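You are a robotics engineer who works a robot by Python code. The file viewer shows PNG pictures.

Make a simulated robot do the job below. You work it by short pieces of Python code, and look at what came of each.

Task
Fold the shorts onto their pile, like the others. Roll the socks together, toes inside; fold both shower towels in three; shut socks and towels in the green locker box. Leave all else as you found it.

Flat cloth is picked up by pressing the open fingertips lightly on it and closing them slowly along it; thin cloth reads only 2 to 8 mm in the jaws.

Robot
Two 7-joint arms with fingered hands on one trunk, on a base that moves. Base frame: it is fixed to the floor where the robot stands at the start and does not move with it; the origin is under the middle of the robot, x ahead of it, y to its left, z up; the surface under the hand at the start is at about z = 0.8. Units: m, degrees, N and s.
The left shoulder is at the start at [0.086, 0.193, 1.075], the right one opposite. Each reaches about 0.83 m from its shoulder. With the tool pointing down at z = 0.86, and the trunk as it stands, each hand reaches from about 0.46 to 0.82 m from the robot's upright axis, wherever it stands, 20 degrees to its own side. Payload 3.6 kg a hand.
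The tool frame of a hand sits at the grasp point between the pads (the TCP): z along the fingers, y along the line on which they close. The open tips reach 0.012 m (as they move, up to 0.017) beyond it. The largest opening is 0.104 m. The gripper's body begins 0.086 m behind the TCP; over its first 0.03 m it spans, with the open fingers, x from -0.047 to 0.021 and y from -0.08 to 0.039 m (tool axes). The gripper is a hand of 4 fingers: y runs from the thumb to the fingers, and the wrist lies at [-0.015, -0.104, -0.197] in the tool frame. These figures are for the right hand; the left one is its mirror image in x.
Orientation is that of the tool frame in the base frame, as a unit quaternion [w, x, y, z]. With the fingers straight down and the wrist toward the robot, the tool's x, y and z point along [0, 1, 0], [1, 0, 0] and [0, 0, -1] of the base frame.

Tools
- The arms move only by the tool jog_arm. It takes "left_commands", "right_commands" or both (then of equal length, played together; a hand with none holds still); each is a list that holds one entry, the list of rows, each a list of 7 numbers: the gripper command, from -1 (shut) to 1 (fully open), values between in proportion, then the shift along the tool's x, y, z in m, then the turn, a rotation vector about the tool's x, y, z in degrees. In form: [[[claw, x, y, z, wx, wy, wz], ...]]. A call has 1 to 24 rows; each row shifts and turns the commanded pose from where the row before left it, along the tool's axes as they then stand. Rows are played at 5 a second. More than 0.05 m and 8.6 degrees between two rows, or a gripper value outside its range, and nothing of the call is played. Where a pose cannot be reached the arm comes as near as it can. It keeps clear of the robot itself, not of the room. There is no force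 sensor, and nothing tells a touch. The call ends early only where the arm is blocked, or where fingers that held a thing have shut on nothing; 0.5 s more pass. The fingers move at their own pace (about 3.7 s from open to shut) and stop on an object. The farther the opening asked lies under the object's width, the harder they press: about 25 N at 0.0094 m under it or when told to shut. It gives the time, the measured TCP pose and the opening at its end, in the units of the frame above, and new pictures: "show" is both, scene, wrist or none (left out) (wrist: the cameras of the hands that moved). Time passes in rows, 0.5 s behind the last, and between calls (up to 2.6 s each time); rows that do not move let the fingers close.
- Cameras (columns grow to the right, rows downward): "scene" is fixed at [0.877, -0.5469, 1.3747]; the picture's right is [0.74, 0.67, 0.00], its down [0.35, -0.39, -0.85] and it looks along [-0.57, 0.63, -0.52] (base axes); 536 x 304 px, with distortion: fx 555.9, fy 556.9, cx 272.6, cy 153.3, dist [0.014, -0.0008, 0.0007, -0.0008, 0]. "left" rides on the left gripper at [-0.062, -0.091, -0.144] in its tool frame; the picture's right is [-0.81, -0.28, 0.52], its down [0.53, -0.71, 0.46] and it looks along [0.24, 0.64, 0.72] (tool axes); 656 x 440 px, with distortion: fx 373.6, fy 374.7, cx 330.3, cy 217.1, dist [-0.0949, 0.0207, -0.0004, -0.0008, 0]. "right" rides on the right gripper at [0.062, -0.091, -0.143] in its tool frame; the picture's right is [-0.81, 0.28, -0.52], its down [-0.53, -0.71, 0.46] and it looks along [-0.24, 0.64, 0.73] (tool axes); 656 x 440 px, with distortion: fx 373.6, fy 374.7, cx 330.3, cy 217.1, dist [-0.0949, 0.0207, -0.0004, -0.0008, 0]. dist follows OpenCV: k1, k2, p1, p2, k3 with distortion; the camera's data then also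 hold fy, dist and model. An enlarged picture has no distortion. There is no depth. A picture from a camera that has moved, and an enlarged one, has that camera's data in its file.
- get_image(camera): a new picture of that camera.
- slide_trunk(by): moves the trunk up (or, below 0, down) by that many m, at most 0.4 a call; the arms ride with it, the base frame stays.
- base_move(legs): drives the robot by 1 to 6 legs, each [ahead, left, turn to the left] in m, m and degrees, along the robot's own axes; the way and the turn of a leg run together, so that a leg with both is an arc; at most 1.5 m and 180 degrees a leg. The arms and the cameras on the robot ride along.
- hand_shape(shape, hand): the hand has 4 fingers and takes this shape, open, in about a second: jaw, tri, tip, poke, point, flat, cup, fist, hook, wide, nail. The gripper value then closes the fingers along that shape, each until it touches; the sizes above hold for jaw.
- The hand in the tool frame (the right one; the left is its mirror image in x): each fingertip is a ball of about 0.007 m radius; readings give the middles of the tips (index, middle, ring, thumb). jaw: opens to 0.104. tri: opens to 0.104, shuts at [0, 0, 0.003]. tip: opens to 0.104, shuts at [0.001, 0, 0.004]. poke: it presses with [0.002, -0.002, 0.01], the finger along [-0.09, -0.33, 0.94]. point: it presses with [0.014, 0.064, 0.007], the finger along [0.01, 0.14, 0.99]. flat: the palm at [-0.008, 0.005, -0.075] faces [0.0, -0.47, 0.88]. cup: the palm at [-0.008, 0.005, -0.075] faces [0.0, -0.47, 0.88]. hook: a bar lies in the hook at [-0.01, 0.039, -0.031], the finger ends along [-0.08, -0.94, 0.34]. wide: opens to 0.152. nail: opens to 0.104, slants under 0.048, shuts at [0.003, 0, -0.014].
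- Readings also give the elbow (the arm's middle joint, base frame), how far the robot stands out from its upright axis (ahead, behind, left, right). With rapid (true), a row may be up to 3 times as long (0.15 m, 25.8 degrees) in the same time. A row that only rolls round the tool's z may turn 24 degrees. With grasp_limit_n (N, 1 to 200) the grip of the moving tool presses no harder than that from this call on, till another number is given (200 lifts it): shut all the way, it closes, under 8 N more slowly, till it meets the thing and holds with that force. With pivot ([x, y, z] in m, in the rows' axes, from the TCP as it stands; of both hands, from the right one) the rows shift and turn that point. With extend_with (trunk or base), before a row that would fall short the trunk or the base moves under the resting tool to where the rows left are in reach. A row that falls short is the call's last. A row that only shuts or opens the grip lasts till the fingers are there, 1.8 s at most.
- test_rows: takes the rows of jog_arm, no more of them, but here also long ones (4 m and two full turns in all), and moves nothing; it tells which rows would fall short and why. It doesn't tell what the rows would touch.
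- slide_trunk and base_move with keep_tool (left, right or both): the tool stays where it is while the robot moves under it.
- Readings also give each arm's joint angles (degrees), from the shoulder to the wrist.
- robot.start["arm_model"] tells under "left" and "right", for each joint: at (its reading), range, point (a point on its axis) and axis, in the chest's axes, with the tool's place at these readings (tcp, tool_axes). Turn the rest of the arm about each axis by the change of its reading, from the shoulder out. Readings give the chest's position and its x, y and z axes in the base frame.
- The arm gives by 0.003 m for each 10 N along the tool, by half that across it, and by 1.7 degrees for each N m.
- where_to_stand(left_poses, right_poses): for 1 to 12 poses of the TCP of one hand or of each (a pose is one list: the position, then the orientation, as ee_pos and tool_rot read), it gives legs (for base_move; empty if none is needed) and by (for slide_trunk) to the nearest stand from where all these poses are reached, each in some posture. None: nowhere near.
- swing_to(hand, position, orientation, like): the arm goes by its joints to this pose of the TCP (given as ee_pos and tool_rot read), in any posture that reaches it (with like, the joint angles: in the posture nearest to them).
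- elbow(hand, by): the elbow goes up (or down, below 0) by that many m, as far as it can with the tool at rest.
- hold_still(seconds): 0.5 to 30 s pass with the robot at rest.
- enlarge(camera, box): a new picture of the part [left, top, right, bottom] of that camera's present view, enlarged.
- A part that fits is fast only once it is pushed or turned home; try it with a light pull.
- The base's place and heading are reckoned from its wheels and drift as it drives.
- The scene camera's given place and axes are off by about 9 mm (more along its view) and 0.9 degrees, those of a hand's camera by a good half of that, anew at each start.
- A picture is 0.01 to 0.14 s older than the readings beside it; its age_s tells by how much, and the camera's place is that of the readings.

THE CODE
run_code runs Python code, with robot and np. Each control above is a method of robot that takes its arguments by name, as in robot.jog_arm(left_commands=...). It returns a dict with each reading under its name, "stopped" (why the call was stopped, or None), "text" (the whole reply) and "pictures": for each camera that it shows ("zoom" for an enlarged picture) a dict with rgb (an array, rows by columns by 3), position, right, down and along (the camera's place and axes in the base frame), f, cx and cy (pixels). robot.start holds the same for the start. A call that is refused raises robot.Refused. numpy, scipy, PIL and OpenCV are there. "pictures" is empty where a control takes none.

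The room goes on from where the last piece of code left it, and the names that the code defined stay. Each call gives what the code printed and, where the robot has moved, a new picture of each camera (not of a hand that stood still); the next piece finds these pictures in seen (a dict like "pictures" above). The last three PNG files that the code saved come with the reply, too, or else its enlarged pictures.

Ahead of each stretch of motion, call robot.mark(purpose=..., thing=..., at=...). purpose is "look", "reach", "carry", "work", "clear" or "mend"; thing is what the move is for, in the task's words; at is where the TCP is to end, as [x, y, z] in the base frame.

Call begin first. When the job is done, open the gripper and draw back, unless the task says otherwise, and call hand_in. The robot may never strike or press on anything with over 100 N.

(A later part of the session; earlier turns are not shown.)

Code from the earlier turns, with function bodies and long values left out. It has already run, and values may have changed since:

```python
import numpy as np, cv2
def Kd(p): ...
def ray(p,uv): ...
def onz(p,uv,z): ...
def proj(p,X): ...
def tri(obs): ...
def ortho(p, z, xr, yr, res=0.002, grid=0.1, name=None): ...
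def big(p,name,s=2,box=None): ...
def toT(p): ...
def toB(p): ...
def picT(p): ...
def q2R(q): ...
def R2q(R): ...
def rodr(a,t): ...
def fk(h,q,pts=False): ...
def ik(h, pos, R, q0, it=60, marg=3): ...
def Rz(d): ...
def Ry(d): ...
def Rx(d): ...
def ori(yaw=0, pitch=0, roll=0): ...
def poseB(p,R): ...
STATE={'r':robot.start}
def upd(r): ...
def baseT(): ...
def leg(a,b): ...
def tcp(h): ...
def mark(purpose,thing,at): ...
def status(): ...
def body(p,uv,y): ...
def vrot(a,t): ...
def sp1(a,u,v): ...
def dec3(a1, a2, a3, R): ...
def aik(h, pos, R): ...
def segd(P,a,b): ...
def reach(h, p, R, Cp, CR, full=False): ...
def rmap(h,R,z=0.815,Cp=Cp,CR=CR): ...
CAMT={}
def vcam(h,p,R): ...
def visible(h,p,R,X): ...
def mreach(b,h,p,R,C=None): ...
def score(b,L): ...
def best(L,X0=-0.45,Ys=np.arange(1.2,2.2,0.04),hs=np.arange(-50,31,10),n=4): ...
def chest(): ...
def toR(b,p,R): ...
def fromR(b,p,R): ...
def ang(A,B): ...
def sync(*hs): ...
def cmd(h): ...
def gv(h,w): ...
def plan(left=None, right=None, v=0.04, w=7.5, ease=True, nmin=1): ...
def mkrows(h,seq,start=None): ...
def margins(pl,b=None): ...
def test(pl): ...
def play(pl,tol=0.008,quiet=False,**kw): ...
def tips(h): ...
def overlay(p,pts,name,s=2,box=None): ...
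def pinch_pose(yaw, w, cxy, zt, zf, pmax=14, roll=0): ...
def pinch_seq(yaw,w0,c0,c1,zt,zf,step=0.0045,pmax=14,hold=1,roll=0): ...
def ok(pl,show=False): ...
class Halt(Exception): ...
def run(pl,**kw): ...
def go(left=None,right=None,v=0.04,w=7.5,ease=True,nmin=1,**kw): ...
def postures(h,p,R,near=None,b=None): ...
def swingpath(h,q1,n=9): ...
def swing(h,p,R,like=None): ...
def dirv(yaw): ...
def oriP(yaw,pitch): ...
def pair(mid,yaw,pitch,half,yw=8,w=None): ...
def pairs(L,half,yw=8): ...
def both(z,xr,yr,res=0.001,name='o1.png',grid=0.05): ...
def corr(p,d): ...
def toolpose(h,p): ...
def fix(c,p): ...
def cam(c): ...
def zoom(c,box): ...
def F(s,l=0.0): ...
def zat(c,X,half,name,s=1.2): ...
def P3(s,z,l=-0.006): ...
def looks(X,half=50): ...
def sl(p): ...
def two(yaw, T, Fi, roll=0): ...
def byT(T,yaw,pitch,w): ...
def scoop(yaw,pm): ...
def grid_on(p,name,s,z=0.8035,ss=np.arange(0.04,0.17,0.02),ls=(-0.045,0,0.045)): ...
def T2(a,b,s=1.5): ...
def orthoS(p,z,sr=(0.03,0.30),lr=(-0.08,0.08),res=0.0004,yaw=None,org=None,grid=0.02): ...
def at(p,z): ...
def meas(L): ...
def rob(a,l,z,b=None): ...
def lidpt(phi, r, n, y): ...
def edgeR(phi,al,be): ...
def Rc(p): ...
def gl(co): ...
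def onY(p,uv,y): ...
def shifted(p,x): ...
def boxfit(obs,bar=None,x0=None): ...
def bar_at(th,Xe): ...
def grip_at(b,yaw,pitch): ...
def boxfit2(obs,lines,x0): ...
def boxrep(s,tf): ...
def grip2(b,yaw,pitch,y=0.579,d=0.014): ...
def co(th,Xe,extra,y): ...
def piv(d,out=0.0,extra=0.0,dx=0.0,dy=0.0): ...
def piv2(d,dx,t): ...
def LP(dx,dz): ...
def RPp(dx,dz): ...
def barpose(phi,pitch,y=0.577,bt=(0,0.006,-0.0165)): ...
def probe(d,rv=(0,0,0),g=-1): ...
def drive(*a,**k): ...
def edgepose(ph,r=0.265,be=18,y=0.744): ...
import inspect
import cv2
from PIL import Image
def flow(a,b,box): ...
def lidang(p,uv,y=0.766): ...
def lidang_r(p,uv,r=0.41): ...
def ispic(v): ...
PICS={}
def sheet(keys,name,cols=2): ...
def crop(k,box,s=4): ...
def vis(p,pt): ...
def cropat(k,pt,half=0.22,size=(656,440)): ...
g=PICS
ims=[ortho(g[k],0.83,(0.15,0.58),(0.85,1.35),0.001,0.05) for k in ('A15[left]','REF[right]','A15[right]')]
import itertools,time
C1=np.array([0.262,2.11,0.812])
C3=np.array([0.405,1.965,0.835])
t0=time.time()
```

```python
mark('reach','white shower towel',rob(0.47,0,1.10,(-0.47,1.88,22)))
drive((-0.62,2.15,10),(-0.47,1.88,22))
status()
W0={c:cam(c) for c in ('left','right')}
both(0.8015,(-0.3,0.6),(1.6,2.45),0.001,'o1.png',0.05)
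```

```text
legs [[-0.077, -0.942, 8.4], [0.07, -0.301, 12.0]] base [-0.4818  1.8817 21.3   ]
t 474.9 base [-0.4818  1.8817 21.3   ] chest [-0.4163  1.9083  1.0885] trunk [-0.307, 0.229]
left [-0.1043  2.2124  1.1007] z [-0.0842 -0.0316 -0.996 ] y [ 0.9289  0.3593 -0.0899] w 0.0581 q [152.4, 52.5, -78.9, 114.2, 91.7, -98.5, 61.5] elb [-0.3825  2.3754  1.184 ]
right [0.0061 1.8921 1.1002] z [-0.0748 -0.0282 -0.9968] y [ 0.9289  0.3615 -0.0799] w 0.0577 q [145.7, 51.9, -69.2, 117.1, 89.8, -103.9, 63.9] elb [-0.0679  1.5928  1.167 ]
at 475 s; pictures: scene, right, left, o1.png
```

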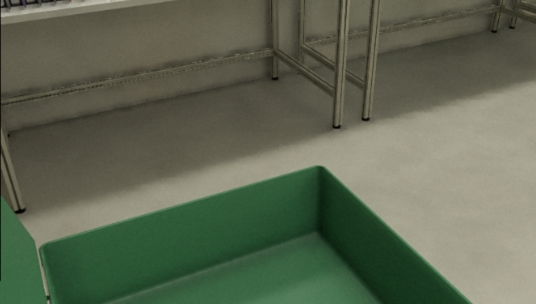

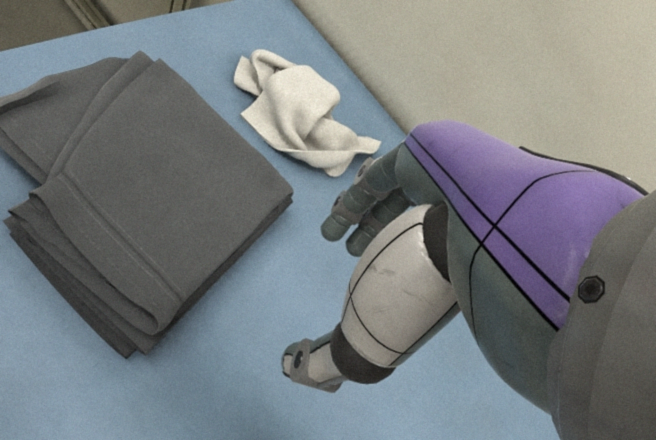

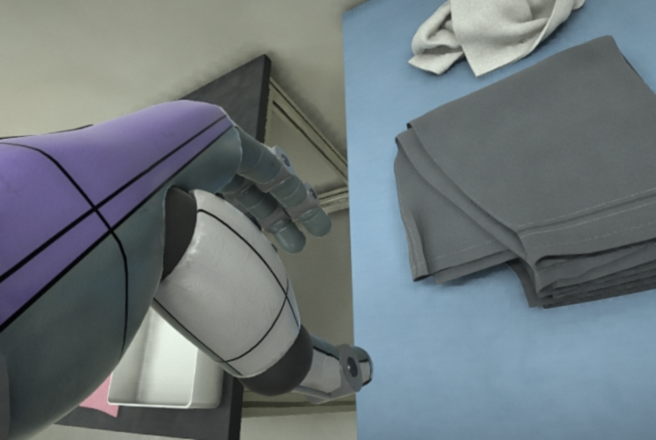

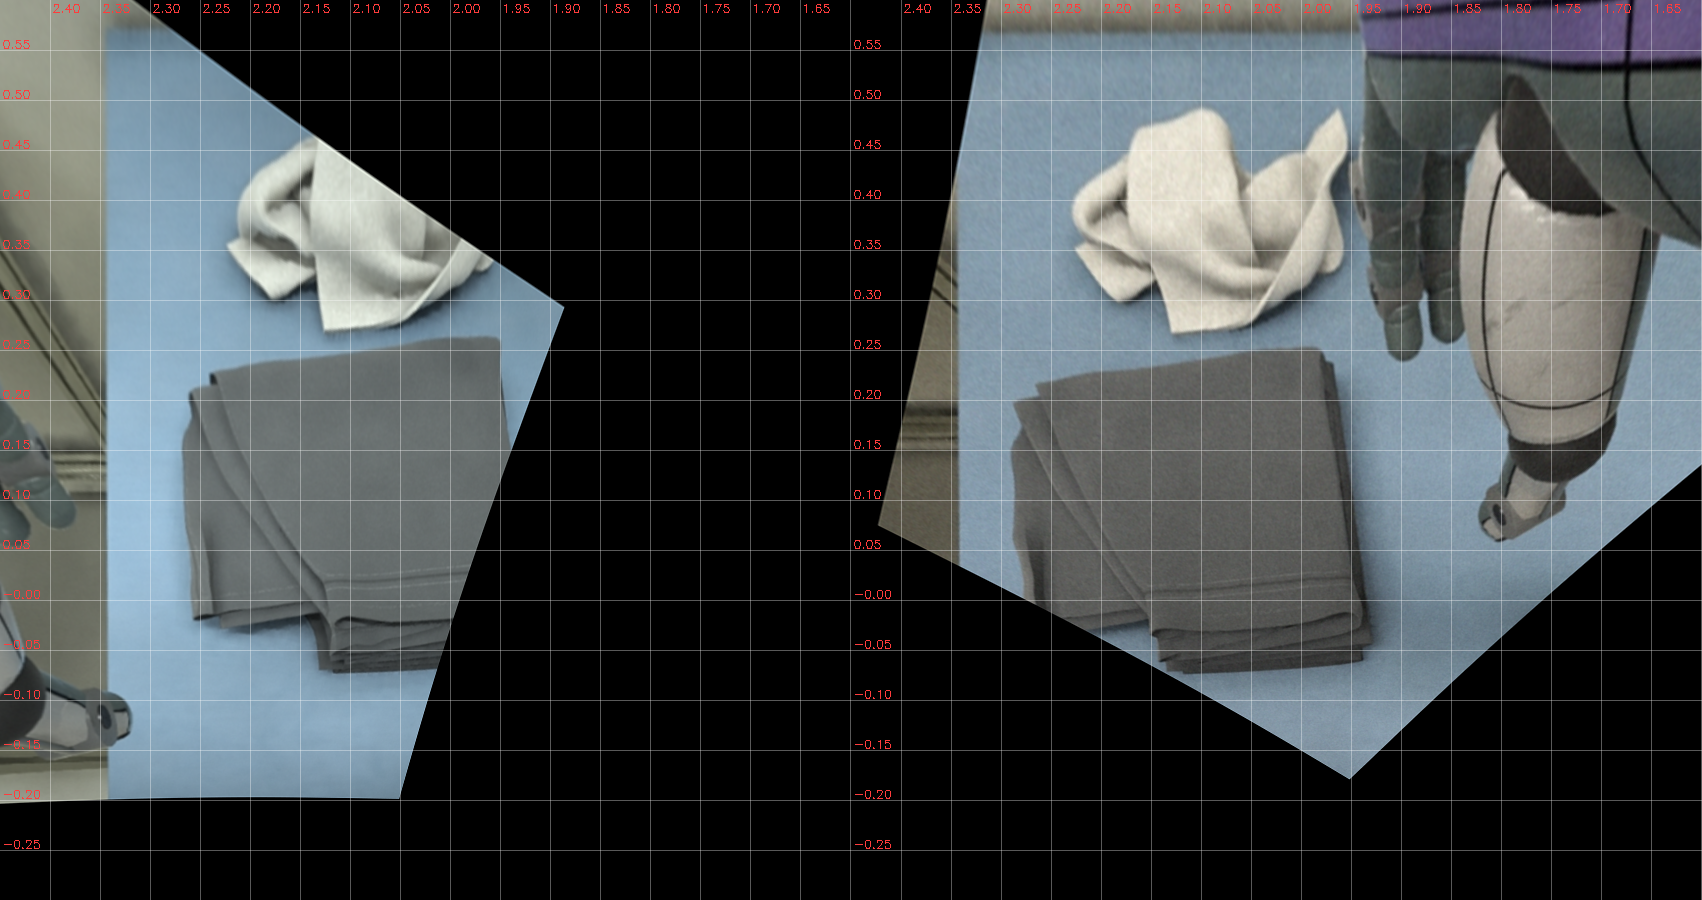

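```python
zA=zoom('right',(215,35,395,190)); zB=zoom('right',(300,110,400,190)); zC=zoom('left',(400,0,600,110))
sheet([zA,zB,zC],'a.png')
print(zA['rgb'].shape,zB['rgb'].shape,zC['rgb'].shape)
print(tri([(W0['left'],(476,76)),(W0['right'],(241,114))]))
print(tri([(W0['left'],(409,62)),(W0['right'],(241,55))]))
```

```text
(444, 656, 3) (444, 656, 3) (444, 656, 3)
(array([0.2651, 2.1261, 0.8063]), [0.00040326394574180616, 0.00040326394574174404])
(array([0.3393, 2.2189, 0.8134]), [0.0004477574540213969, 0.00044775745402137276])
at 475 s; pictures: a.png
```

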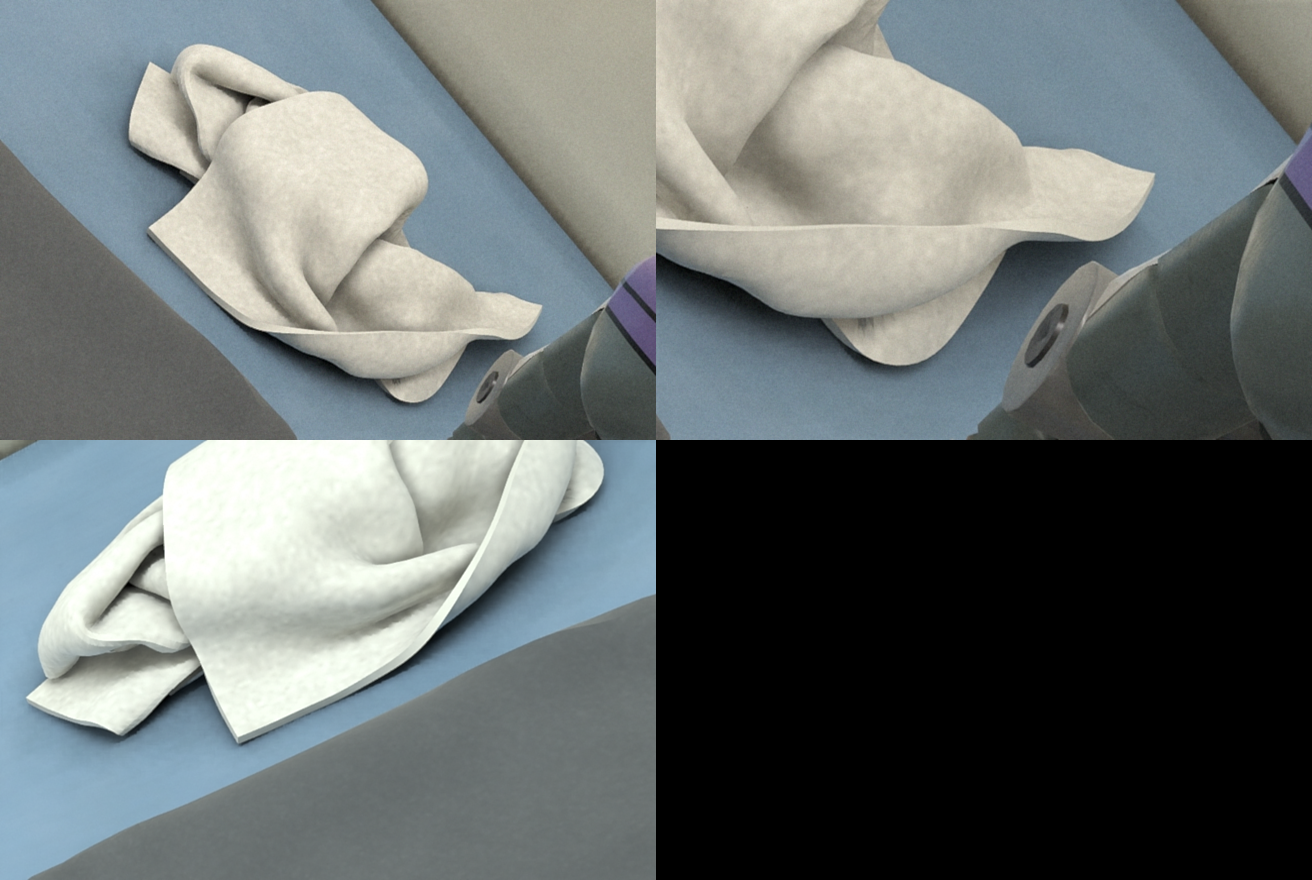

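```python
print('pile far right top',tri([(W0['left'],(611,36)),(W0['right'],(291,190))]))
print('pile far left top',tri([(W0['left'],(410,123)),(W0['right'],(161,59))]))
# C3 from the zoom and the older picture shifted by the drift
dr=np.array([0.2651,2.1261,0.8063])-np.array([0.2462,2.1246,0.8063])
def shp(p,d):
    q=dict(p); q['position']=np.array(p['position'])+d; return q
print('C3',tri([(zB,(498,174)),(shp(g['A13[left]'],dr),(433,31)),(shp(g['A14[left]'],dr),(390,7)),(shp(g['A3[left]'],dr),(340,86))]))
print('C3b',tri([(zB,(448,240)),(shp(g['A13[left]'],dr),(449,33)),(shp(g['A14[left]'],dr),(405,9))]))
C1=np.array([0.283,2.108,0.813]); C3=np.array([0.425,1.965,0.832])
for X0 in (-0.43,):
  for hd in (10,15,20,25):
    for Y0 in (1.88,1.94,2.0):
        b=(X0,Y0,hd)
        print(b,[round(mreach(b,'left',C1,ori(yw,pt))) for yw in(-20,0,20) for pt in (0,10)],[round(mreach(b,'right',C3,ori(yw,pt))) for yw in(20,40,55) for pt in (40,50)])
```

```text
pile far right top (array([0.2021, 1.9747, 0.863 ]), [0.000723107261110005, 0.000723107261110018])
pile far left top (array([0.1801, 2.2219, 0.855 ]), [0.0007209060656926295, 0.0007209060656923813])
C3 (array([0.4561, 1.961 , 0.8339]), [0.0034000042135343806, 0.0013136835036498277, 0.0009896234322263088, 0.00247905973917689])
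C3b (array([0.4035, 1.9523, 0.8427]), [0.002242124432968549, 0.002243214153729854, 0.0011126534021704084])
(-0.43, 1.88, 10) [42, 51, 43, 50, 40, 44] [24, 24, -99, -99, -99, -99]
(-0.43, 1.94, 10) [38, 46, 37, 44, 33, 37] [39, 39, -99, -99, -99, -99]
(-0.43, 2.0, 10) [31, 39, 30, 36, 24, 29] [45, 37, -99, -99, -99, -99]
(-0.43, 1.88, 15) [29, 41, 33, 41, 29, 35] [40, 40, -99, -99, -99, -99]
(-0.43, 1.94, 15) [26, 36, 27, 35, 22, 28] [49, 46, 26, 22, -99, -99]
(-0.43, 2.0, 15) [20, 30, 19, 27, 13, 20] [54, 41, 28, 24, -99, -99]
(-0.43, 1.88, 20) [-99, 30, 20, 31, 16, 26] [50, 49, 34, 29, -99, -99]
(-0.43, 1.94, 20) [-99, 26, 14, 25, 8, 19] [57, 46, 39, 31, -99, -99]
(-0.43, 2.0, 20) [-99, 20, 4, 18, -99, 9] [60, 44, 40, 35, -99, -99]
(-0.43, 1.88, 25) [-99, 10, -99, 21, -99, 15] [57, 51, 44, 23, -99, -99]
(-0.43, 1.94, 25) [-99, 13, -99, 15, -99, 7] [60, 49, 41, 28, -99, -99]
(-0.43, 2.0, 25) [-99, 6, -99, 7, -99, -6] [63, 44, 40, 32, -99, -99]
at 475 s; pictures: none, as the robot has not moved
```

```python
mark('reach','white shower towel',(0.27,2.11,0.89))
drive((-0.43,1.91,16))
b=baseT()
RL=ori(0,8); RR=ori(35,42)
pl=plan(left=[(np.array([0.12,2.16,1.02]),ori(5,5),0.06),(np.array([0.275,2.11,0.895]),RL,0.06)],
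        right=[(np.array([0.20,1.88,1.02]),ori(25,22),0.06),(np.array([0.385,1.915,0.895]),RR,0.055)],v=0.045,w=8)
if ok(pl,True): run(pl)
status()
W1={c:cam(c) for c in ('left','right')}
```

```text
legs [[0.058, 0.01, -5.3]] base [-0.4293  1.9111 15.7   ]
left 10 rows, margins [18, 22, 29, 32, 36, 40, 44, 45, 40, 37]
right 10 rows, margins [22, 24, 23, 25, 29, 36, 44, 54, 65, 63]
left at [0.2757 2.1103 0.8949] err [ 0.7  0.3 -0.1] mm 0.2 deg, width 0.0581
right at [0.3858 1.9154 0.894 ] err [ 0.8  0.4 -1. ] mm 0.3 deg, width 0.0554
t 479.4 base [-0.429   1.9112 15.7   ] chest [-0.3628  1.9312  1.0884] trunk [-0.307, 0.229]
left [0.2757 2.1103 0.8949] z [ 0.1393  0.0025 -0.9902] y [0.9902 0.0025 0.1393] w 0.0581 q [123.4, 14.4, -89.4, 62.2, 61.4, -53.4, 41.4] elb [-0.1153  2.2524  1.075 ]
right [0.3858 1.9154 0.894 ] z [ 0.5476  0.3876 -0.7416] y [0.6092 0.4229 0.6709] w 0.0554 q [106.0, 44.4, -79.2, 68.4, 36.8, -6.2, 42.9] elb [-0.0162  1.6234  1.008 ]
at 479 s; pictures: scene, right, left
```

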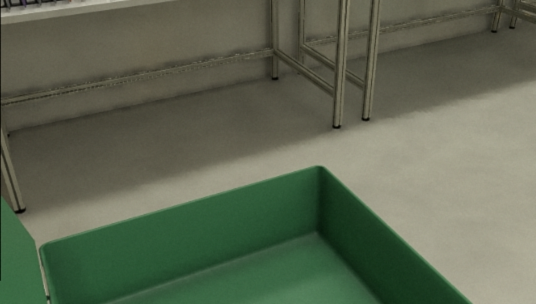

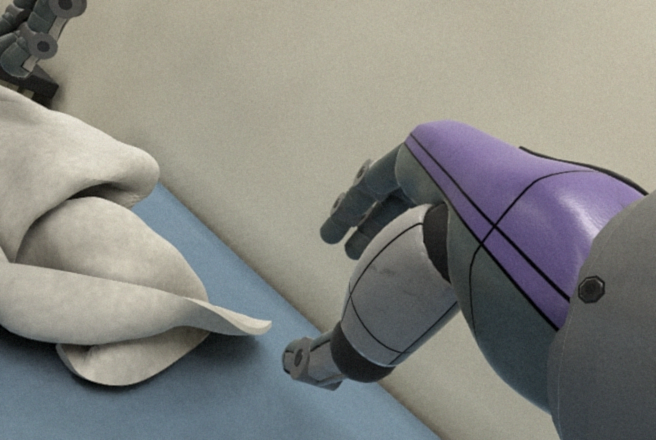

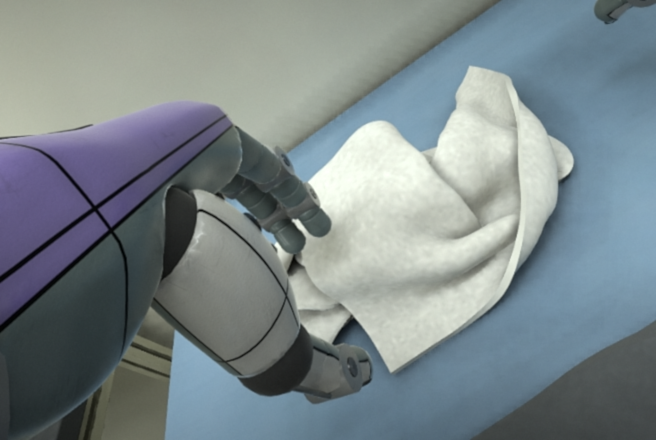

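```python
zL=zoom('left',(430,50,580,151)); zR=zoom('right',(150,265,300,366)); zL2=zoom('left',(310,270,490,391))
sheet([zL,zR,zL2],'a.png')
print('C3',tri([(W1['left'],(469,66)),(W1['right'],(270,322))]))
print('C1',tri([(W1['left'],(391,372)),(W0['right'],(241,114))]),onz(W1['left'],(391,372),0.806))
print('edge',onz(W1['left'],(450,334),0.806),onz(W1['left'],(495,296),0.806), 'long',onz(W1['left'],(360,322),0.815))
```

```text
C3 (array([0.4663, 1.9571, 0.8199]), [0.0009599719860082087, 0.0009599719860083758])
C1 (array([0.259 , 2.1219, 0.8135]), [0.0006499999398262347, 0.0006499999398260032]) [0.2625 2.1239 0.806 ]
edge [0.2669 2.0811 0.806 ] [0.2746 2.0473 0.806 ] long [0.2987 2.1304 0.815 ]
at 479 s; pictures: a.png
```

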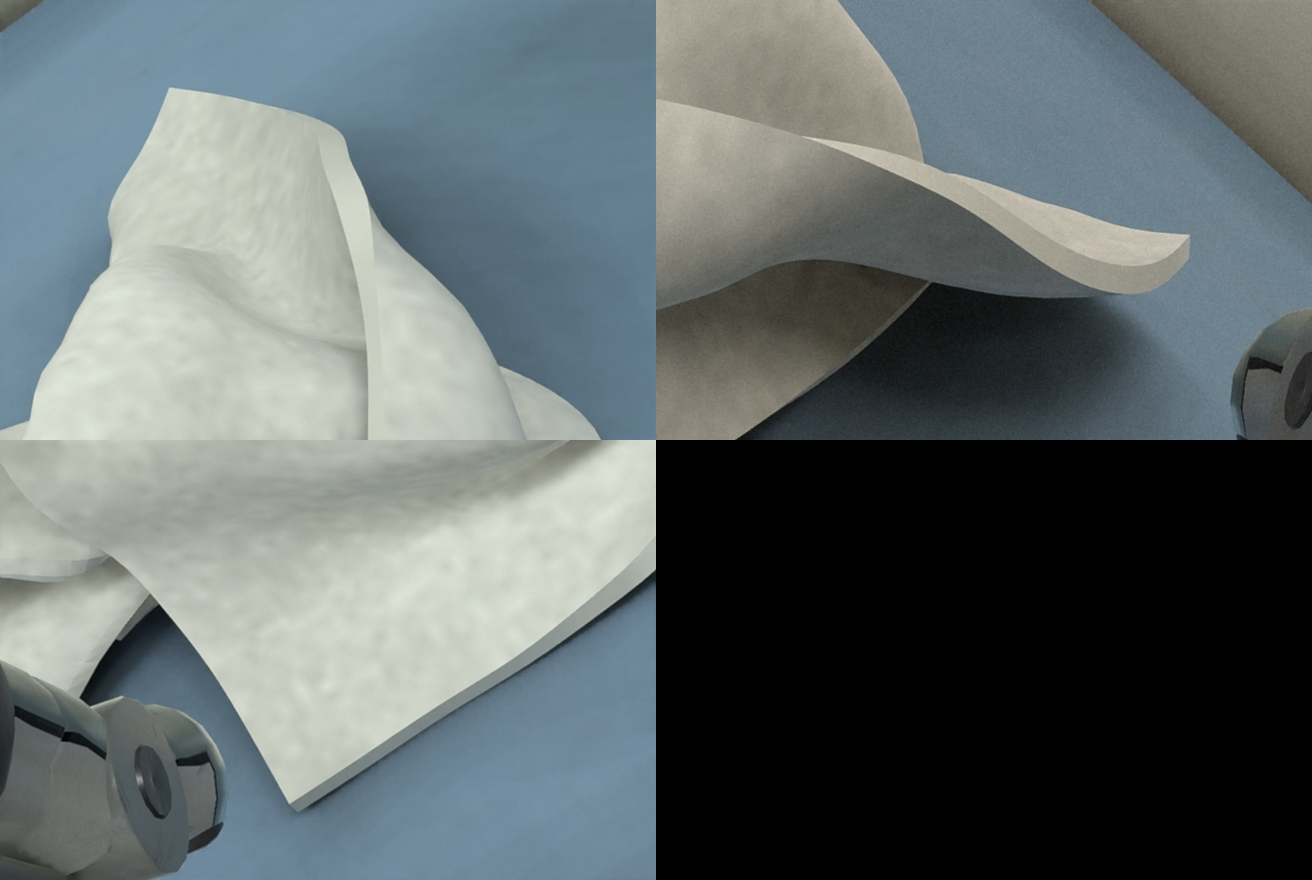

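```python
def dens(P_,n=40):
    P_=np.array(P_,float); return np.vstack([np.linspace(a,b,n,endpoint=False) for a,b in zip(P_[:-1],P_[1:])]+[P_[-1:]])
def curve3(pa,ptsa,pb,curveb):
    cb=dens(curveb,15); out=[]
    for u in ptsa:
        res=[tri([(pa,tuple(u)),(pb,tuple(v))]) for v in cb]
        i=int(np.argmin([r_[1][0] for r_ in res])); out.append(res[i][0]); print(u,np.round(res[i][0],4),round(res[i][1][0],4),np.round(cb[i]))
    return np.array(out)
E3=curve3(zR,[(533,235),(505,255),(470,264),(425,252),(380,215),(290,172),(150,137),(0,100)],zL,[(170,88),(250,100),(305,118),(318,140),(324,165),(350,250),(367,350),(369,440)])
print('long edge',[np.round(onz(zL,u,0.82),3) for u in [(140,155),(110,215)]])
print('under lobe',[np.round(onz(zR,u,0.805),3) for u in [(275,285),(200,350),(90,435)]])
```

```text
(533, 235) [0.4636 1.9563 0.8218] 0.0 [175.  89.]
(505, 255) [0.447  1.9524 0.8237] 0.0 [229.  97.]
(470, 264) [0.4308 1.9505 0.8266] 0.0001 [276. 108.]
(425, 252) [0.4156 1.9516 0.831 ] 0.0001 [307. 121.]
(380, 215) [0.4037 1.9556 0.8366] 0.0 [315. 134.]
(290, 172) [0.3865 1.9623 0.841 ] 0.0001 [327. 176.]
(150, 137) [0.3664 1.9702 0.8428] 0.0002 [348. 244.]
(0, 100) [0.3489 1.9784 0.8432] 0.0001 [362. 323.]
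long edge [array([0.453, 1.971, 0.82 ]), array([0.442, 1.984, 0.82 ])]
under lobe [array([0.422, 1.973, 0.805]), array([0.398, 1.965, 0.805]), array([0.372, 1.957, 0.805])]
at 479 s; pictures: none, as the robot has not moved
```

```python
E1=curve3(zL2,[(292,362),(255,295),(215,235),(180,190),(140,142),(90,100),(40,55),(0,20)],zA,[(149,228),(175,207),(200,181),(213,160),(220,135),(245,108),(270,103),(300,95)])
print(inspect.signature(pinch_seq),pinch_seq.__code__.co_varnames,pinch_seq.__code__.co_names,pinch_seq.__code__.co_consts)
for w in pinch_seq(0,0.05,np.array([0.29,2.1]),np.array([0.285,2.1]),0.808,0.812): print(np.round(w[0],4),np.round(w[1][:,2],3),round(w[2],4))
print(two(0,np.array([0.26,2.1,0.808]),np.array([0.32,2.1,0.815])))
```

```text
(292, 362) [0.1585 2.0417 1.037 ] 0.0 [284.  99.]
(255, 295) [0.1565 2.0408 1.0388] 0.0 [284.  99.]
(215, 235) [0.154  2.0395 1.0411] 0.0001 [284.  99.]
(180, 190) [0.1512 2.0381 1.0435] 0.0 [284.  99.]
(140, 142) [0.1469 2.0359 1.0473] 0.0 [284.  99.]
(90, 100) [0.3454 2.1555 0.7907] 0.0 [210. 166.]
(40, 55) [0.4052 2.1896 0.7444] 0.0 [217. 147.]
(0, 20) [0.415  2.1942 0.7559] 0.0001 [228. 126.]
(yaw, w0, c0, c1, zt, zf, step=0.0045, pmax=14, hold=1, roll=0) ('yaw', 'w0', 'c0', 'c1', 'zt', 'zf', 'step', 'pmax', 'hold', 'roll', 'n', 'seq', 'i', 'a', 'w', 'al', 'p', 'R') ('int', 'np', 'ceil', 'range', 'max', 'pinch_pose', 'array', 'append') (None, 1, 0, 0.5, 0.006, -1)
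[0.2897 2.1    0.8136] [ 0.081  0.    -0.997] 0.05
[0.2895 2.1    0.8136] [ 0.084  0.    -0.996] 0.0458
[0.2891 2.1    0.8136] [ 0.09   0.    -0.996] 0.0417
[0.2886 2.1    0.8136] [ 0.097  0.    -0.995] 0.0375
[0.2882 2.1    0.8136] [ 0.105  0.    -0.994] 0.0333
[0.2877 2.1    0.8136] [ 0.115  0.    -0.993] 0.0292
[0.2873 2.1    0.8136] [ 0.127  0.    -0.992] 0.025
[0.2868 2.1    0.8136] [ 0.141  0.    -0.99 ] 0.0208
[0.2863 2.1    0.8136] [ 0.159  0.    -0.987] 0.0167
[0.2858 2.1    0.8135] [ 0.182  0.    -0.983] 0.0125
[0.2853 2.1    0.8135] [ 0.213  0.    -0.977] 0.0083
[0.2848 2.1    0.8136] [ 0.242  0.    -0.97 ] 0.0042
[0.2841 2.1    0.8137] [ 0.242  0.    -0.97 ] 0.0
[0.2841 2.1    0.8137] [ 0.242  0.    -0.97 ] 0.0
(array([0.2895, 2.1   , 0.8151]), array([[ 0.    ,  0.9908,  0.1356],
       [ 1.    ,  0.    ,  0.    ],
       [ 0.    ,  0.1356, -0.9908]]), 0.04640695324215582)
at 479 s; pictures: none, as the robot has not moved
```

```python
E1=curve3(zC,[(238,296),(220,258),(203,222),(187,190),(172,160),(164,120),(164,70)],zA,[(149,228),(175,207),(200,181),(213,160),(220,135),(245,108),(270,103),(300,95)])
E1b=curve3(zL2,[(292,362),(255,295),(215,235),(180,190),(140,142),(90,100),(40,55),(0,20)],zC,[(238,296),(220,258),(203,222),(187,190),(172,160),(164,120),(164,70),(170,25)])
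```

```text
(238, 296) [0.2618 2.1247 0.8123] 0.0002 [151. 227.]
(220, 258) [0.2832 2.128  0.818 ] 0.0001 [178. 204.]
(203, 222) [0.2995 2.1313 0.8282] 0.0001 [202. 178.]
(187, 190) [0.3051 2.1344 0.8448] 0.0002 [215. 152.]
(172, 160) [0.3101 2.1372 0.8602] 0.0002 [228. 126.]
(164, 120) [0.3241 2.1362 0.8715] 0.0001 [255. 106.]
(164, 70) [0.3523 2.1311 0.875 ] 0.0 [298.  96.]
(292, 362) [0.2621 2.1235 0.81  ] 0.0016 [238. 296.]
(255, 295) [0.2763 2.1258 0.8066] 0.0001 [232. 283.]
(215, 235) [0.2875 2.1278 0.8119] 0.0001 [221. 261.]
(180, 190) [0.2956 2.1295 0.818 ] 0.0002 [212. 241.]
(140, 142) [0.3041 2.1315 0.8253] 0.0001 [202. 220.]
(90, 100) [0.3093 2.1339 0.8369] 0.0001 [190. 196.]
(40, 55) [0.3154 2.1362 0.8481] 0.0001 [178. 172.]
(0, 20) [0.3183 2.1372 0.8584] 0.0001 [170. 152.]
at 479 s; pictures: none, as the robot has not moved
```

```python
RR=ori(35,42)
A=np.array([0.423,1.922,0.834]); B=np.array([0.432,1.967,0.8298])
pl=plan(right=[(A,RR,0.042),(B,RR,0.040)],v=0.014,w=6)
if ok(pl,True):
    mark('reach','white shower towel',B); run(pl)
print(tips('right'))
zL=zoom('left',(420,20,600,141)); zR=zoom('right',(220,200,400,400)); sheet([zL,zR],'a.png')
```

```text
right 10 rows, margins [64, 59, 53, 48, 44, 40, 37, 33, 30, 28]
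right at [0.4322 1.967  0.8291] err [ 0.2 -0.  -0.7] mm 0.3 deg, width 0.0406
[[0.4482 1.9844 0.8441]
 [0.4589 1.9714 0.8454]
 [0.4642 1.9567 0.8479]
 [0.4171 1.9568 0.809 ]]
at 483 s; pictures: scene, right, a.png
```

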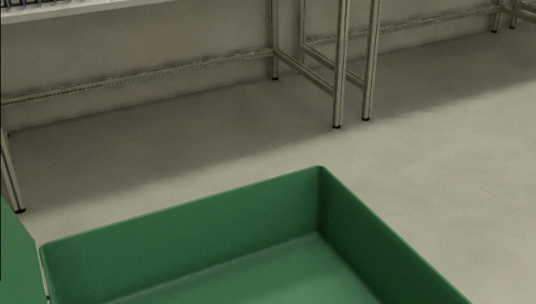

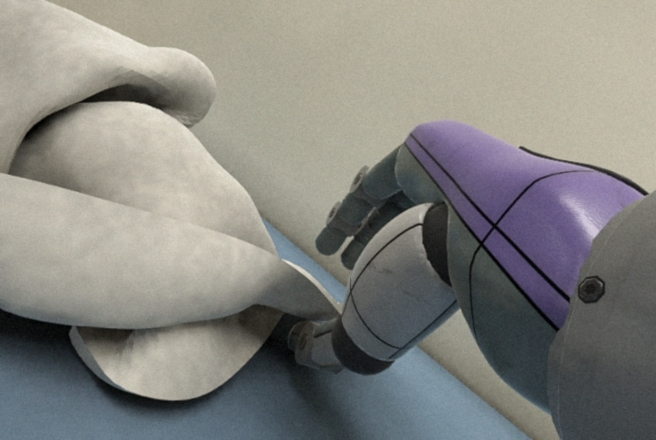

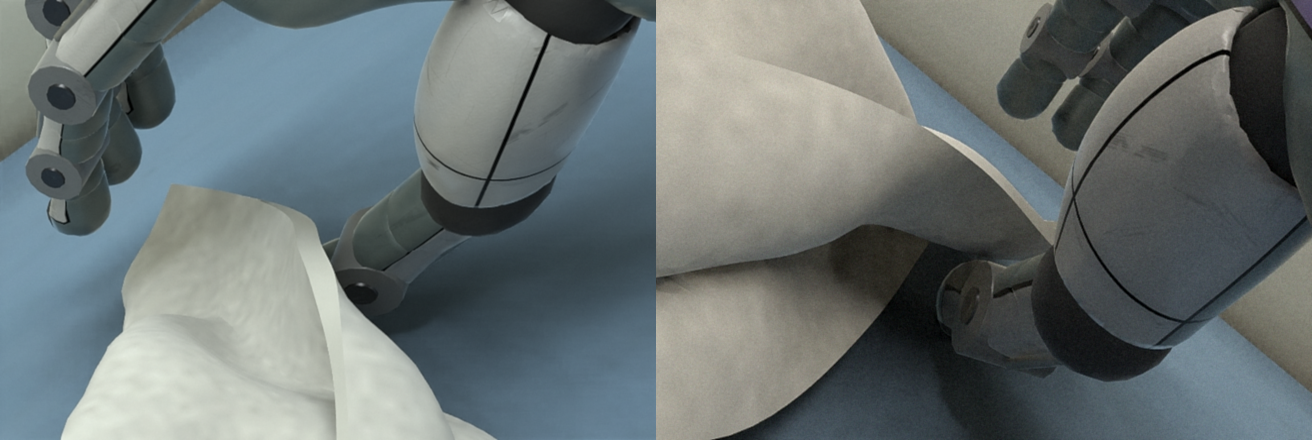

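```python
B2=B+np.array([0.0,0.003,-0.002])
pl=plan(right=[(B2,RR,0.0)],nmin=9)
mark('reach','white shower towel',B2); run(pl,grasp_limit_n=15)
pl=plan(right=[(B2+np.array([-0.005,-0.012,0.05]),RR,0.0)],v=0.015)
mark('carry','white shower towel',B2+np.array([-0.005,-0.012,0.05])); run(pl)
zL=zoom('left',(400,0,656,172)); zR=zoom('right',(150,180,420,400)); sheet([zL,zR],'a.png')
```

```text
right at [0.4316 1.9704 0.8269] err [-0.4  0.4 -0.9] mm 0.3 deg, width 0.0082
right at [0.4271 1.9588 0.8769] err [ 0.1  0.8 -0.9] mm 0.3 deg, width 0.0055
at 488 s; pictures: scene, right, a.png
```

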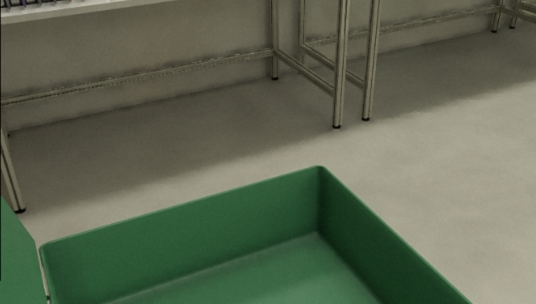

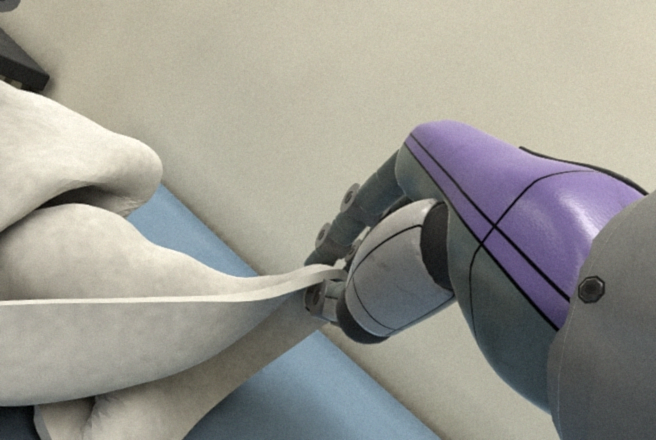

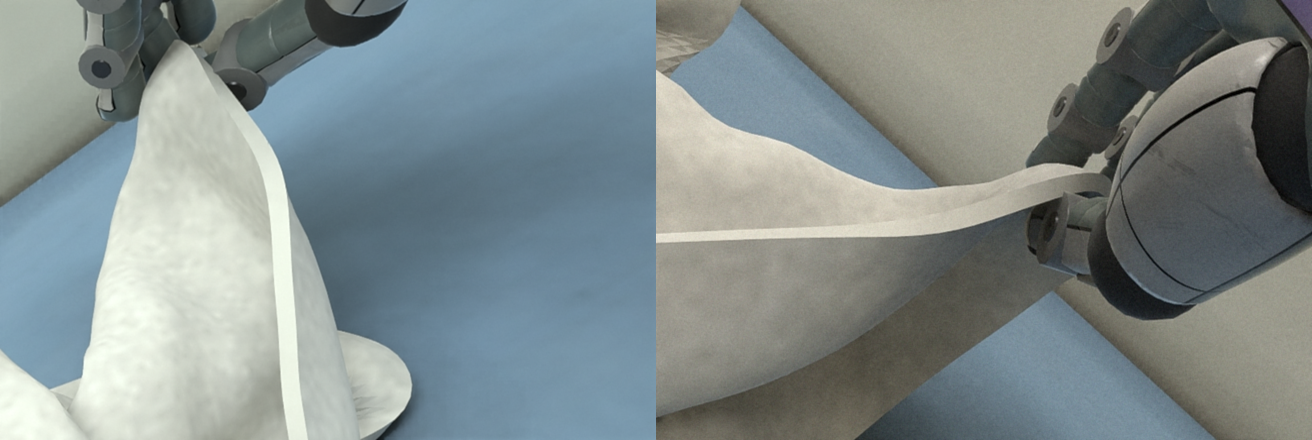

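```python
print(CAMT)
Rw=[(np.array([0.42,1.88,0.98]),ori(28,48),0.0),(np.array([0.40,1.79,1.11]),ori(18,56),0.0),(np.array([0.37,1.73,1.24]),ori(12,64),0.0),(np.array([0.33,1.70,1.36]),ori(10,70),0.0)]
Lw=[(np.array([0.23,2.12,0.95]),ori(-3,12),0.06),(np.array([0.18,2.11,1.0]),ori(-10,24),0.06),(np.array([0.13,2.08,1.03]),ori(-18,38),0.06),(np.array([0.09,2.04,1.05]),ori(-25,50),0.06)]
pl=plan(left=Lw,right=Rw,v=0.03,w=7)
print(ok(pl,True))
```

```text
{'left': {'position': array([-0.0619, -0.0909, -0.1441]), 'right': array([-0.8111, -0.2738,  0.517 ]), 'down': array([ 0.5314, -0.7142,  0.4555]), 'along': array([0.2445, 0.6441, 0.7248])}, 'right': {'position': array([ 0.0623, -0.0913, -0.1442]), 'right': array([-0.8098,  0.2781, -0.5167]), 'down': array([-0.5346, -0.7127,  0.4543]), 'along': array([-0.2419,  0.644 ,  0.7257])}}
left 20 rows, margins [39, 42, 44, 46, 48, 50, 50, 47, 44, 40, 36, 32, 29, 25, 22, 20, 17, 15, 13, 12]
right 20 rows, margins [46, 52, 57, 62, 65, 65, 67, 66, 64, 62, 61, 60, 59, 59, 59, 59, 59, 60, 57, 55]
True
at 488 s; pictures: scene
```

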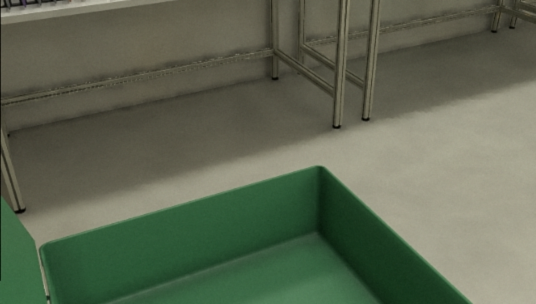

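```python
Lw=[(np.array([0.24,2.12,0.95]),ori(-3,12),0.06),(np.array([0.20,2.11,0.99]),ori(-9,22),0.06),(np.array([0.16,2.09,1.02]),ori(-16,34),0.06),(np.array([0.13,2.06,1.04]),ori(-22,44),0.06)]
pl=plan(left=Lw,right=Rw,v=0.03,w=7)
if ok(pl,True):
    mark('carry','white shower towel',Rw[-1][0]); run(pl)
status()
W2={c:cam(c) for c in ('left','right')}
```

```text
left 20 rows, margins [38, 41, 43, 45, 47, 48, 50, 50, 49, 46, 43, 39, 36, 33, 31, 28, 26, 24, 22, 21]
right 20 rows, margins [46, 52, 57, 62, 65, 65, 67, 66, 64, 62, 61, 60, 59, 59, 59, 59, 59, 60, 57, 55]
left at [0.1304 2.0599 1.0399] err [ 0.4 -0.1 -0.1] mm 0.1 deg, width 0.0581
right at [0.3313 1.6995 1.3592] err [ 1.3 -0.5 -0.8] mm 0.4 deg, width 0.0055
t 492.6 base [-0.429   1.9112 15.7   ] chest [-0.3629  1.931   1.0894] trunk [-0.307, 0.229]
left [0.1304 2.0599 1.0399] z [ 0.6424 -0.2619 -0.7202] y [ 0.6676 -0.27    0.6938] w 0.0581 q [119.0, 46.6, -78.1, 122.1, 26.3, -41.3, 65.4] elb [-0.2303  2.384   1.064 ]
right [0.3313 1.6995 1.3592] z [ 0.9245  0.1697 -0.3413] y [0.3364 0.0581 0.9399] w 0.0055 q [136.6, 61.8, -58.2, 81.6, 40.6, -35.1, 35.6] elb [-0.0671  1.541   1.131 ]
at 493 s; pictures: scene, right, left
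```

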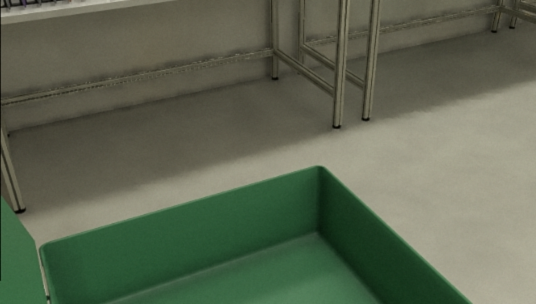

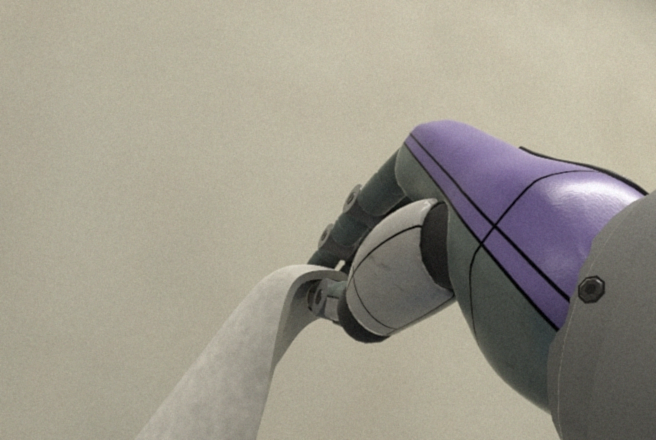

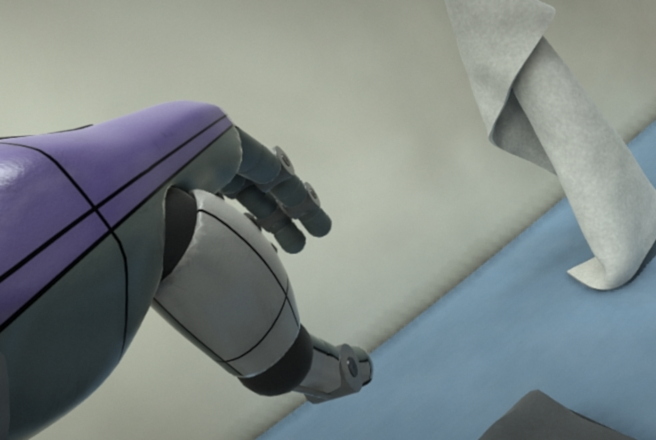

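```python
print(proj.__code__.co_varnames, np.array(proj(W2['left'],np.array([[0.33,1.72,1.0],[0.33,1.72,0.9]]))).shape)
def front(p,pt,sr=(-0.2,0.2),zr=(0.78,1.4),res=0.001,grid=0.05,yaw=None):
    pt=np.array(pt,float); c=np.array(p['position'])
    if yaw is None: yaw=np.degrees(np.arctan2(pt[1]-c[1],pt[0]-c[0]))
    rgt=np.r_[dirv(yaw-90),0]
    s=np.arange(sr[0],sr[1],res); z=np.arange(zr[1],zr[0],-res)
    Sg,Zg=np.meshgrid(s,z)
    X=pt[None,None,:]*np.array([1,1,0])+Sg[...,None]*rgt+Zg[...,None]*np.array([0,0,1.])
    Xf=X.reshape(-1,3); uv=np.array(proj(p,Xf)).reshape(len(z),len(s),2).astype(np.float32)
    d=Xf-c; al=d@np.array(p['along']); bad=((al<0.02)|(np.linalg.norm(d,axis=1)>al*1.75)).reshape(len(z),len(s))
    uv[bad]=-10
    im=cv2.remap(p['rgb'],uv[...,0],uv[...,1],cv2.INTER_CUBIC)
    if grid:
        for v in np.arange(np.ceil(sr[0]/grid)*grid,sr[1],grid):
            x=int(round((v-sr[0])/res)); cv2.line(im,(x,0),(x,8),(255,60,60),1); cv2.putText(im,'%.2f'%v,(x-14,20),0,0.35,(255,60,60),1)
        for v in np.arange(np.ceil(zr[0]/grid)*grid,zr[1],grid):
            y=int(round((zr[1]-v)/res)); cv2.line(im,(0,y),(8,y),(255,60,60),1); cv2.putText(im,'%.2f'%v,(10,y+4),0,0.35,(255,60,60),1)
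    return im
zq=zoom('left',(400,0,656,310))
Image.fromarray(np.hstack([front(W2['left'],(0.33,1.72,1)),front(zq,(0.33,1.72,1)),front(W2['right'],(0.33,1.72,1))])).save('a.png')
zq2=zoom('left',(420,0,620,190)); big(zq2,'b.png',1.5)
```

```text
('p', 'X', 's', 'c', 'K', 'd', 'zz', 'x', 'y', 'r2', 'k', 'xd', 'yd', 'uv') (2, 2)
at 496 s; pictures: a.png, b.png
```

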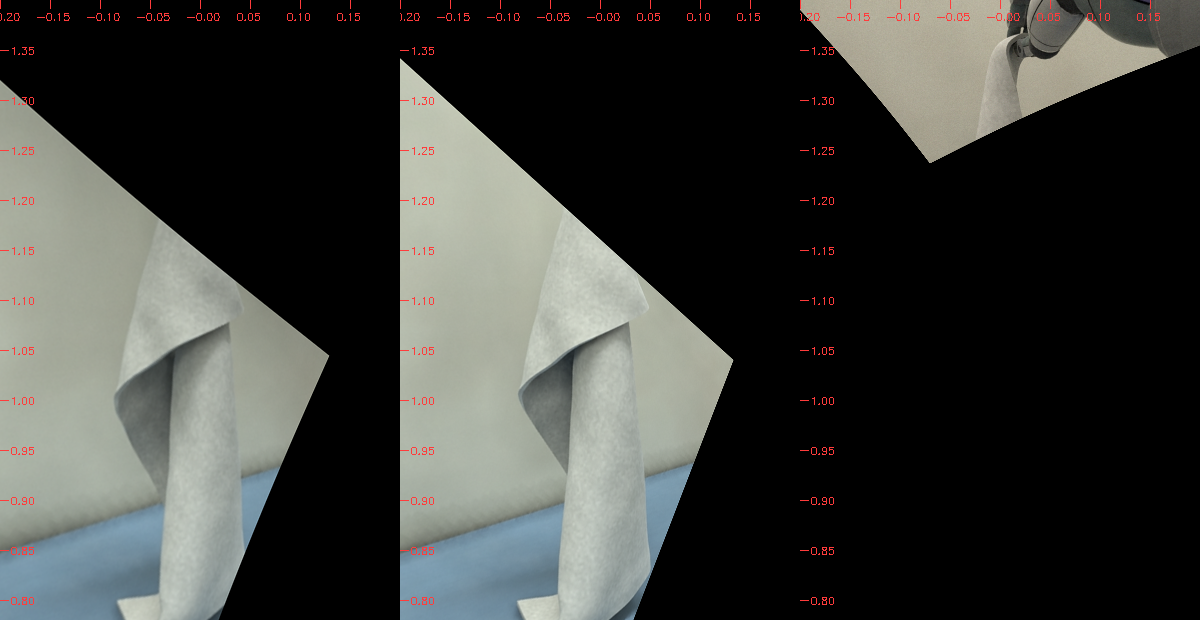

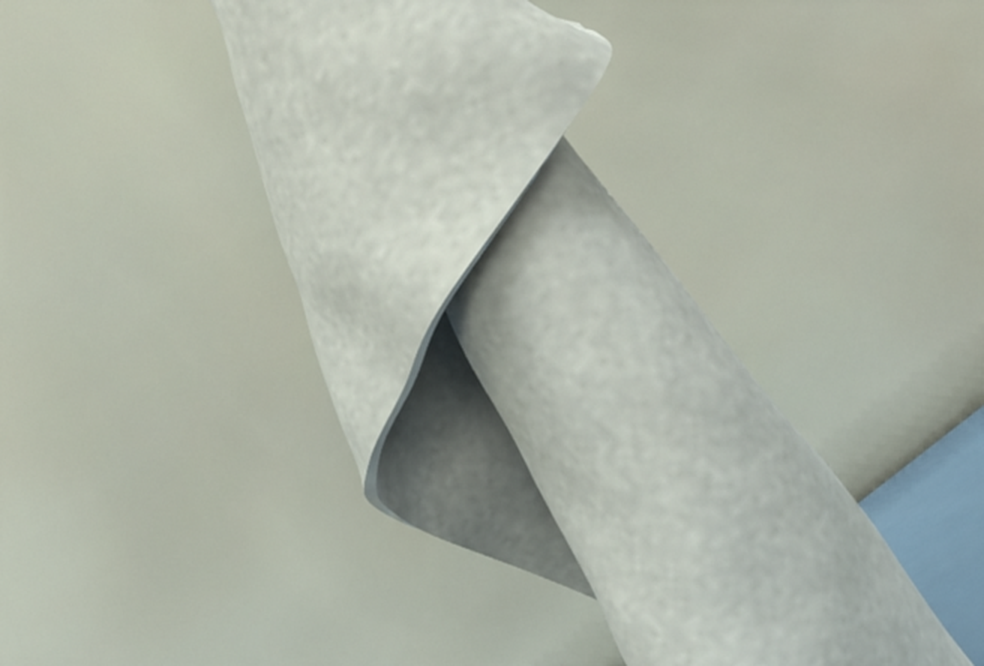

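```python
def zroll(R,a): return R@Rz(a)
print(np.round(Rz(90),2)); print(np.round(zroll(ori(0,80),-90),2))
for b in [(-0.45,1.62,0),(-0.45,1.70,0),(-0.45,1.70,-15),(-0.45,1.80,-15)]:
    print(b,'right',[(yw,[round(mreach(b,'right',np.array([0.22,1.70,1.42]),ori(yw,pt))) for pt in (50,70,85)]) for yw in (0,-20,-35,-50)])
    for ro in (-45,-70,-90):
        print('   left roll',ro,[(yw,[round(mreach(b,'left',np.array([0.16,1.70,1.16]),zroll(ori(yw,pt),ro))) for pt in (50,70,90)]) for yw in (15,0,-20,-40)])
```

```text
[[ 0. -1.  0.]
 [ 1.  0.  0.]
 [ 0.  0.  1.]]
[[-0.17  0.    0.98]
 [ 0.    1.    0.  ]
 [-0.98  0.   -0.17]]
(-0.45, 1.62, 0) right [(0, [7, 19, 24]), (-20, [-99, 4, 11]), (-35, [-99, -99, -99]), (-50, [-99, -99, -99])]
   left roll -45 [(15, [6, 15, 19]), (0, [11, 20, 24]), (-20, [25, 18, 20]), (-40, [26, 19, 20])]
   left roll -70 [(15, [2, 6, 14]), (0, [6, 11, 17]), (-20, [15, 18, 20]), (-40, [29, 19, 17])]
   left roll -90 [(15, [-2, 1, 7]), (0, [4, 4, 13]), (-20, [12, 8, 17]), (-40, [24, 23, 17])]
(-0.45, 1.7, 0) right [(0, [19, 29, 33]), (-20, [6, 19, 25]), (-35, [-99, 7, 15]), (-50, [-99, -99, -99])]
   left roll -45 [(15, [3, 8, 16]), (0, [8, 15, 24]), (-20, [20, 25, 27]), (-40, [29, 22, 24])]
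   left roll -70 [(15, [2, 0, 6]), (0, [6, 6, 13]), (-20, [14, 15, 22]), (-40, [26, 24, 22])]
   left roll -90 [(15, [1, 2, 3]), (0, [4, 3, 7]), (-20, [11, 5, 16]), (-40, [21, 21, 22])]
(-0.45, 1.7, -15) right [(0, [-99, 15, 18]), (-20, [-99, -2, 5]), (-35, [-99, -99, -99]), (-50, [-99, -99, -99])]
   left roll -45 [(15, [6, 14, 15]), (0, [10, 15, 18]), (-20, [13, 13, 15]), (-40, [18, 10, 12])]
   left roll -70 [(15, [0, 6, 14]), (0, [3, 10, 11]), (-20, [7, 15, 17]), (-40, [20, 13, 10])]
   left roll -90 [(15, [-5, 0, 8]), (0, [-2, 3, 14]), (-20, [6, 8, 12]), (-40, [15, 15, 11])]
(-0.45, 1.8, -15) right [(0, [15, 25, 30]), (-20, [-99, 17, 22]), (-35, [-99, 4, 11]), (-50, [-99, -99, -99])]
   left roll -45 [(15, [1, 7, 15]), (0, [5, 13, 19]), (-20, [13, 22, 24]), (-40, [27, 19, 21])]
   left roll -70 [(15, [1, -1, 6]), (0, [3, 4, 13]), (-20, [8, 11, 19]), (-40, [19, 19, 21])]
   left roll -90 [(15, [1, 2, 2]), (0, [-1, 2, 7]), (-20, [6, 4, 15]), (-40, [14, 11, 20])]
at 496 s; pictures: none, as the robot has not moved
```

```python
pL,RL=tcp('left')
for b in [baseT(),(-0.44,1.82,8),(-0.45,1.72,0)]:
    print(np.round(b,2),'left now',round(mreach(b,'left',pL,RL)))
    for X in (0.24,0.28,0.31):
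        print('  X',X,'right',[(yw,[round(mreach(b,'right',np.array([X,1.68,1.43]),ori(yw,pt))) for pt in (60,75,90)]) for yw in (0,-15,-25)])
b=(-0.45,1.72,0)
for X in (0.20,0.25):
  for ro in (-45,-70,-90):
        print(X,'   left roll',ro,[(yw,[round(mreach(b,'left',np.array([X,1.69,1.17]),zroll(ori(yw,pt),ro))) for pt in (70,90,110)]) for yw in (15,0,-20)])
```

```text
[-0.43  1.91 15.7 ] left now 22
  X 0.24 right [(0, [33, 48, 43]), (-15, [32, 42, 42]), (-25, [32, 42, 44])]
  X 0.28 right [(0, [36, 48, 52]), (-15, [36, 47, 51]), (-25, [36, 46, 53])]
  X 0.31 right [(0, [34, 46, 56]), (-15, [35, 46, 55]), (-25, [34, 45, 53])]
[-0.44  1.82  8.  ] left now 23
  X 0.24 right [(0, [35, 45, 49]), (-15, [31, 41, 46]), (-25, [28, 36, 44])]
  X 0.28 right [(0, [34, 43, 50]), (-15, [31, 40, 45]), (-25, [29, 36, 43])]
  X 0.31 right [(0, [32, 41, 48]), (-15, [30, 38, 43]), (-25, [26, 34, 41])]
[-0.45  1.72  0.  ] left now 34
  X 0.24 right [(0, [26, 33, 37]), (-15, [20, 27, 31]), (-25, [14, 22, 26])]
  X 0.28 right [(0, [23, 30, 34]), (-15, [15, 23, 28]), (-25, [-99, 17, 23])]
  X 0.31 right [(0, [18, 27, 32]), (-15, [-99, 19, 24]), (-25, [-99, -99, 15])]
0.2    left roll -45 [(15, [7, 13, 14]), (0, [16, 22, 23]), (-20, [29, 35, 30])]
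0.2    left roll -70 [(15, [4, 5, 7]), (0, [6, 13, 17]), (-20, [16, 25, 23])]
0.2    left roll -90 [(15, [-3, 2, 4]), (0, [1, 9, 13]), (-20, [8, 18, 19])]
0.25    left roll -45 [(15, [11, 13, 10]), (0, [19, 23, 21]), (-20, [34, 37, 24])]
0.25    left roll -70 [(15, [4, 5, 2]), (0, [12, 15, 14]), (-20, [23, 29, 19])]
0.25    left roll -90 [(15, [-99, 1, 0]), (0, [7, 11, 10]), (-20, [16, 23, 20])]
at 496 s; pictures: none, as the robot has not moved
```

```python
pl=plan(right=[(np.array([0.25,1.675,1.44]),ori(-25,84),0.0)],v=0.02,w=5)
if ok(pl,True):
    mark('carry','white shower towel',(0.25,1.675,1.44)); run(pl)
    drive((-0.45,1.73,0),keep_tool='both')
status()
W3={c:cam(c) for c in ('left','right')}
Image.fromarray(np.hstack([front(W3['left'],(0.25,1.69,1),zr=(0.78,1.46))])).save('a.png')
```

```text
right 9 rows, margins [56, 56, 54, 52, 50, 49, 48, 48, 48]
right at [0.2513 1.674  1.4391] err [ 1.3 -1.  -0.9] mm 0.3 deg, width 0.0055
legs [[-0.046, -0.177, -15.7]] base [-0.4468  1.7318  0.3   ]
t 503.1 base [-0.4468  1.7318  0.3   ] chest [-0.3808  1.7321  1.0882] trunk [-0.307, 0.229]
left [0.1301 2.0622 1.0402] z [ 0.6481 -0.259  -0.7162] y [ 0.6644 -0.2673  0.6979] w 0.0581 q [124.9, 90.2, -85.1, 112.6, 90.2, -14.2, 2.0] elb [-0.3373  2.2365  1.08  ]
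right [0.2513 1.6767 1.4397] z [ 0.9021 -0.4186 -0.1046] y [ 0.0958 -0.0423  0.9945] w 0.0055 q [145.5, 4.2, -66.8, 60.8, -17.9, -73.4, 62.9] elb [-0.0767  1.5439  1.203 ]
at 504 s; pictures: scene, right, a.png
```

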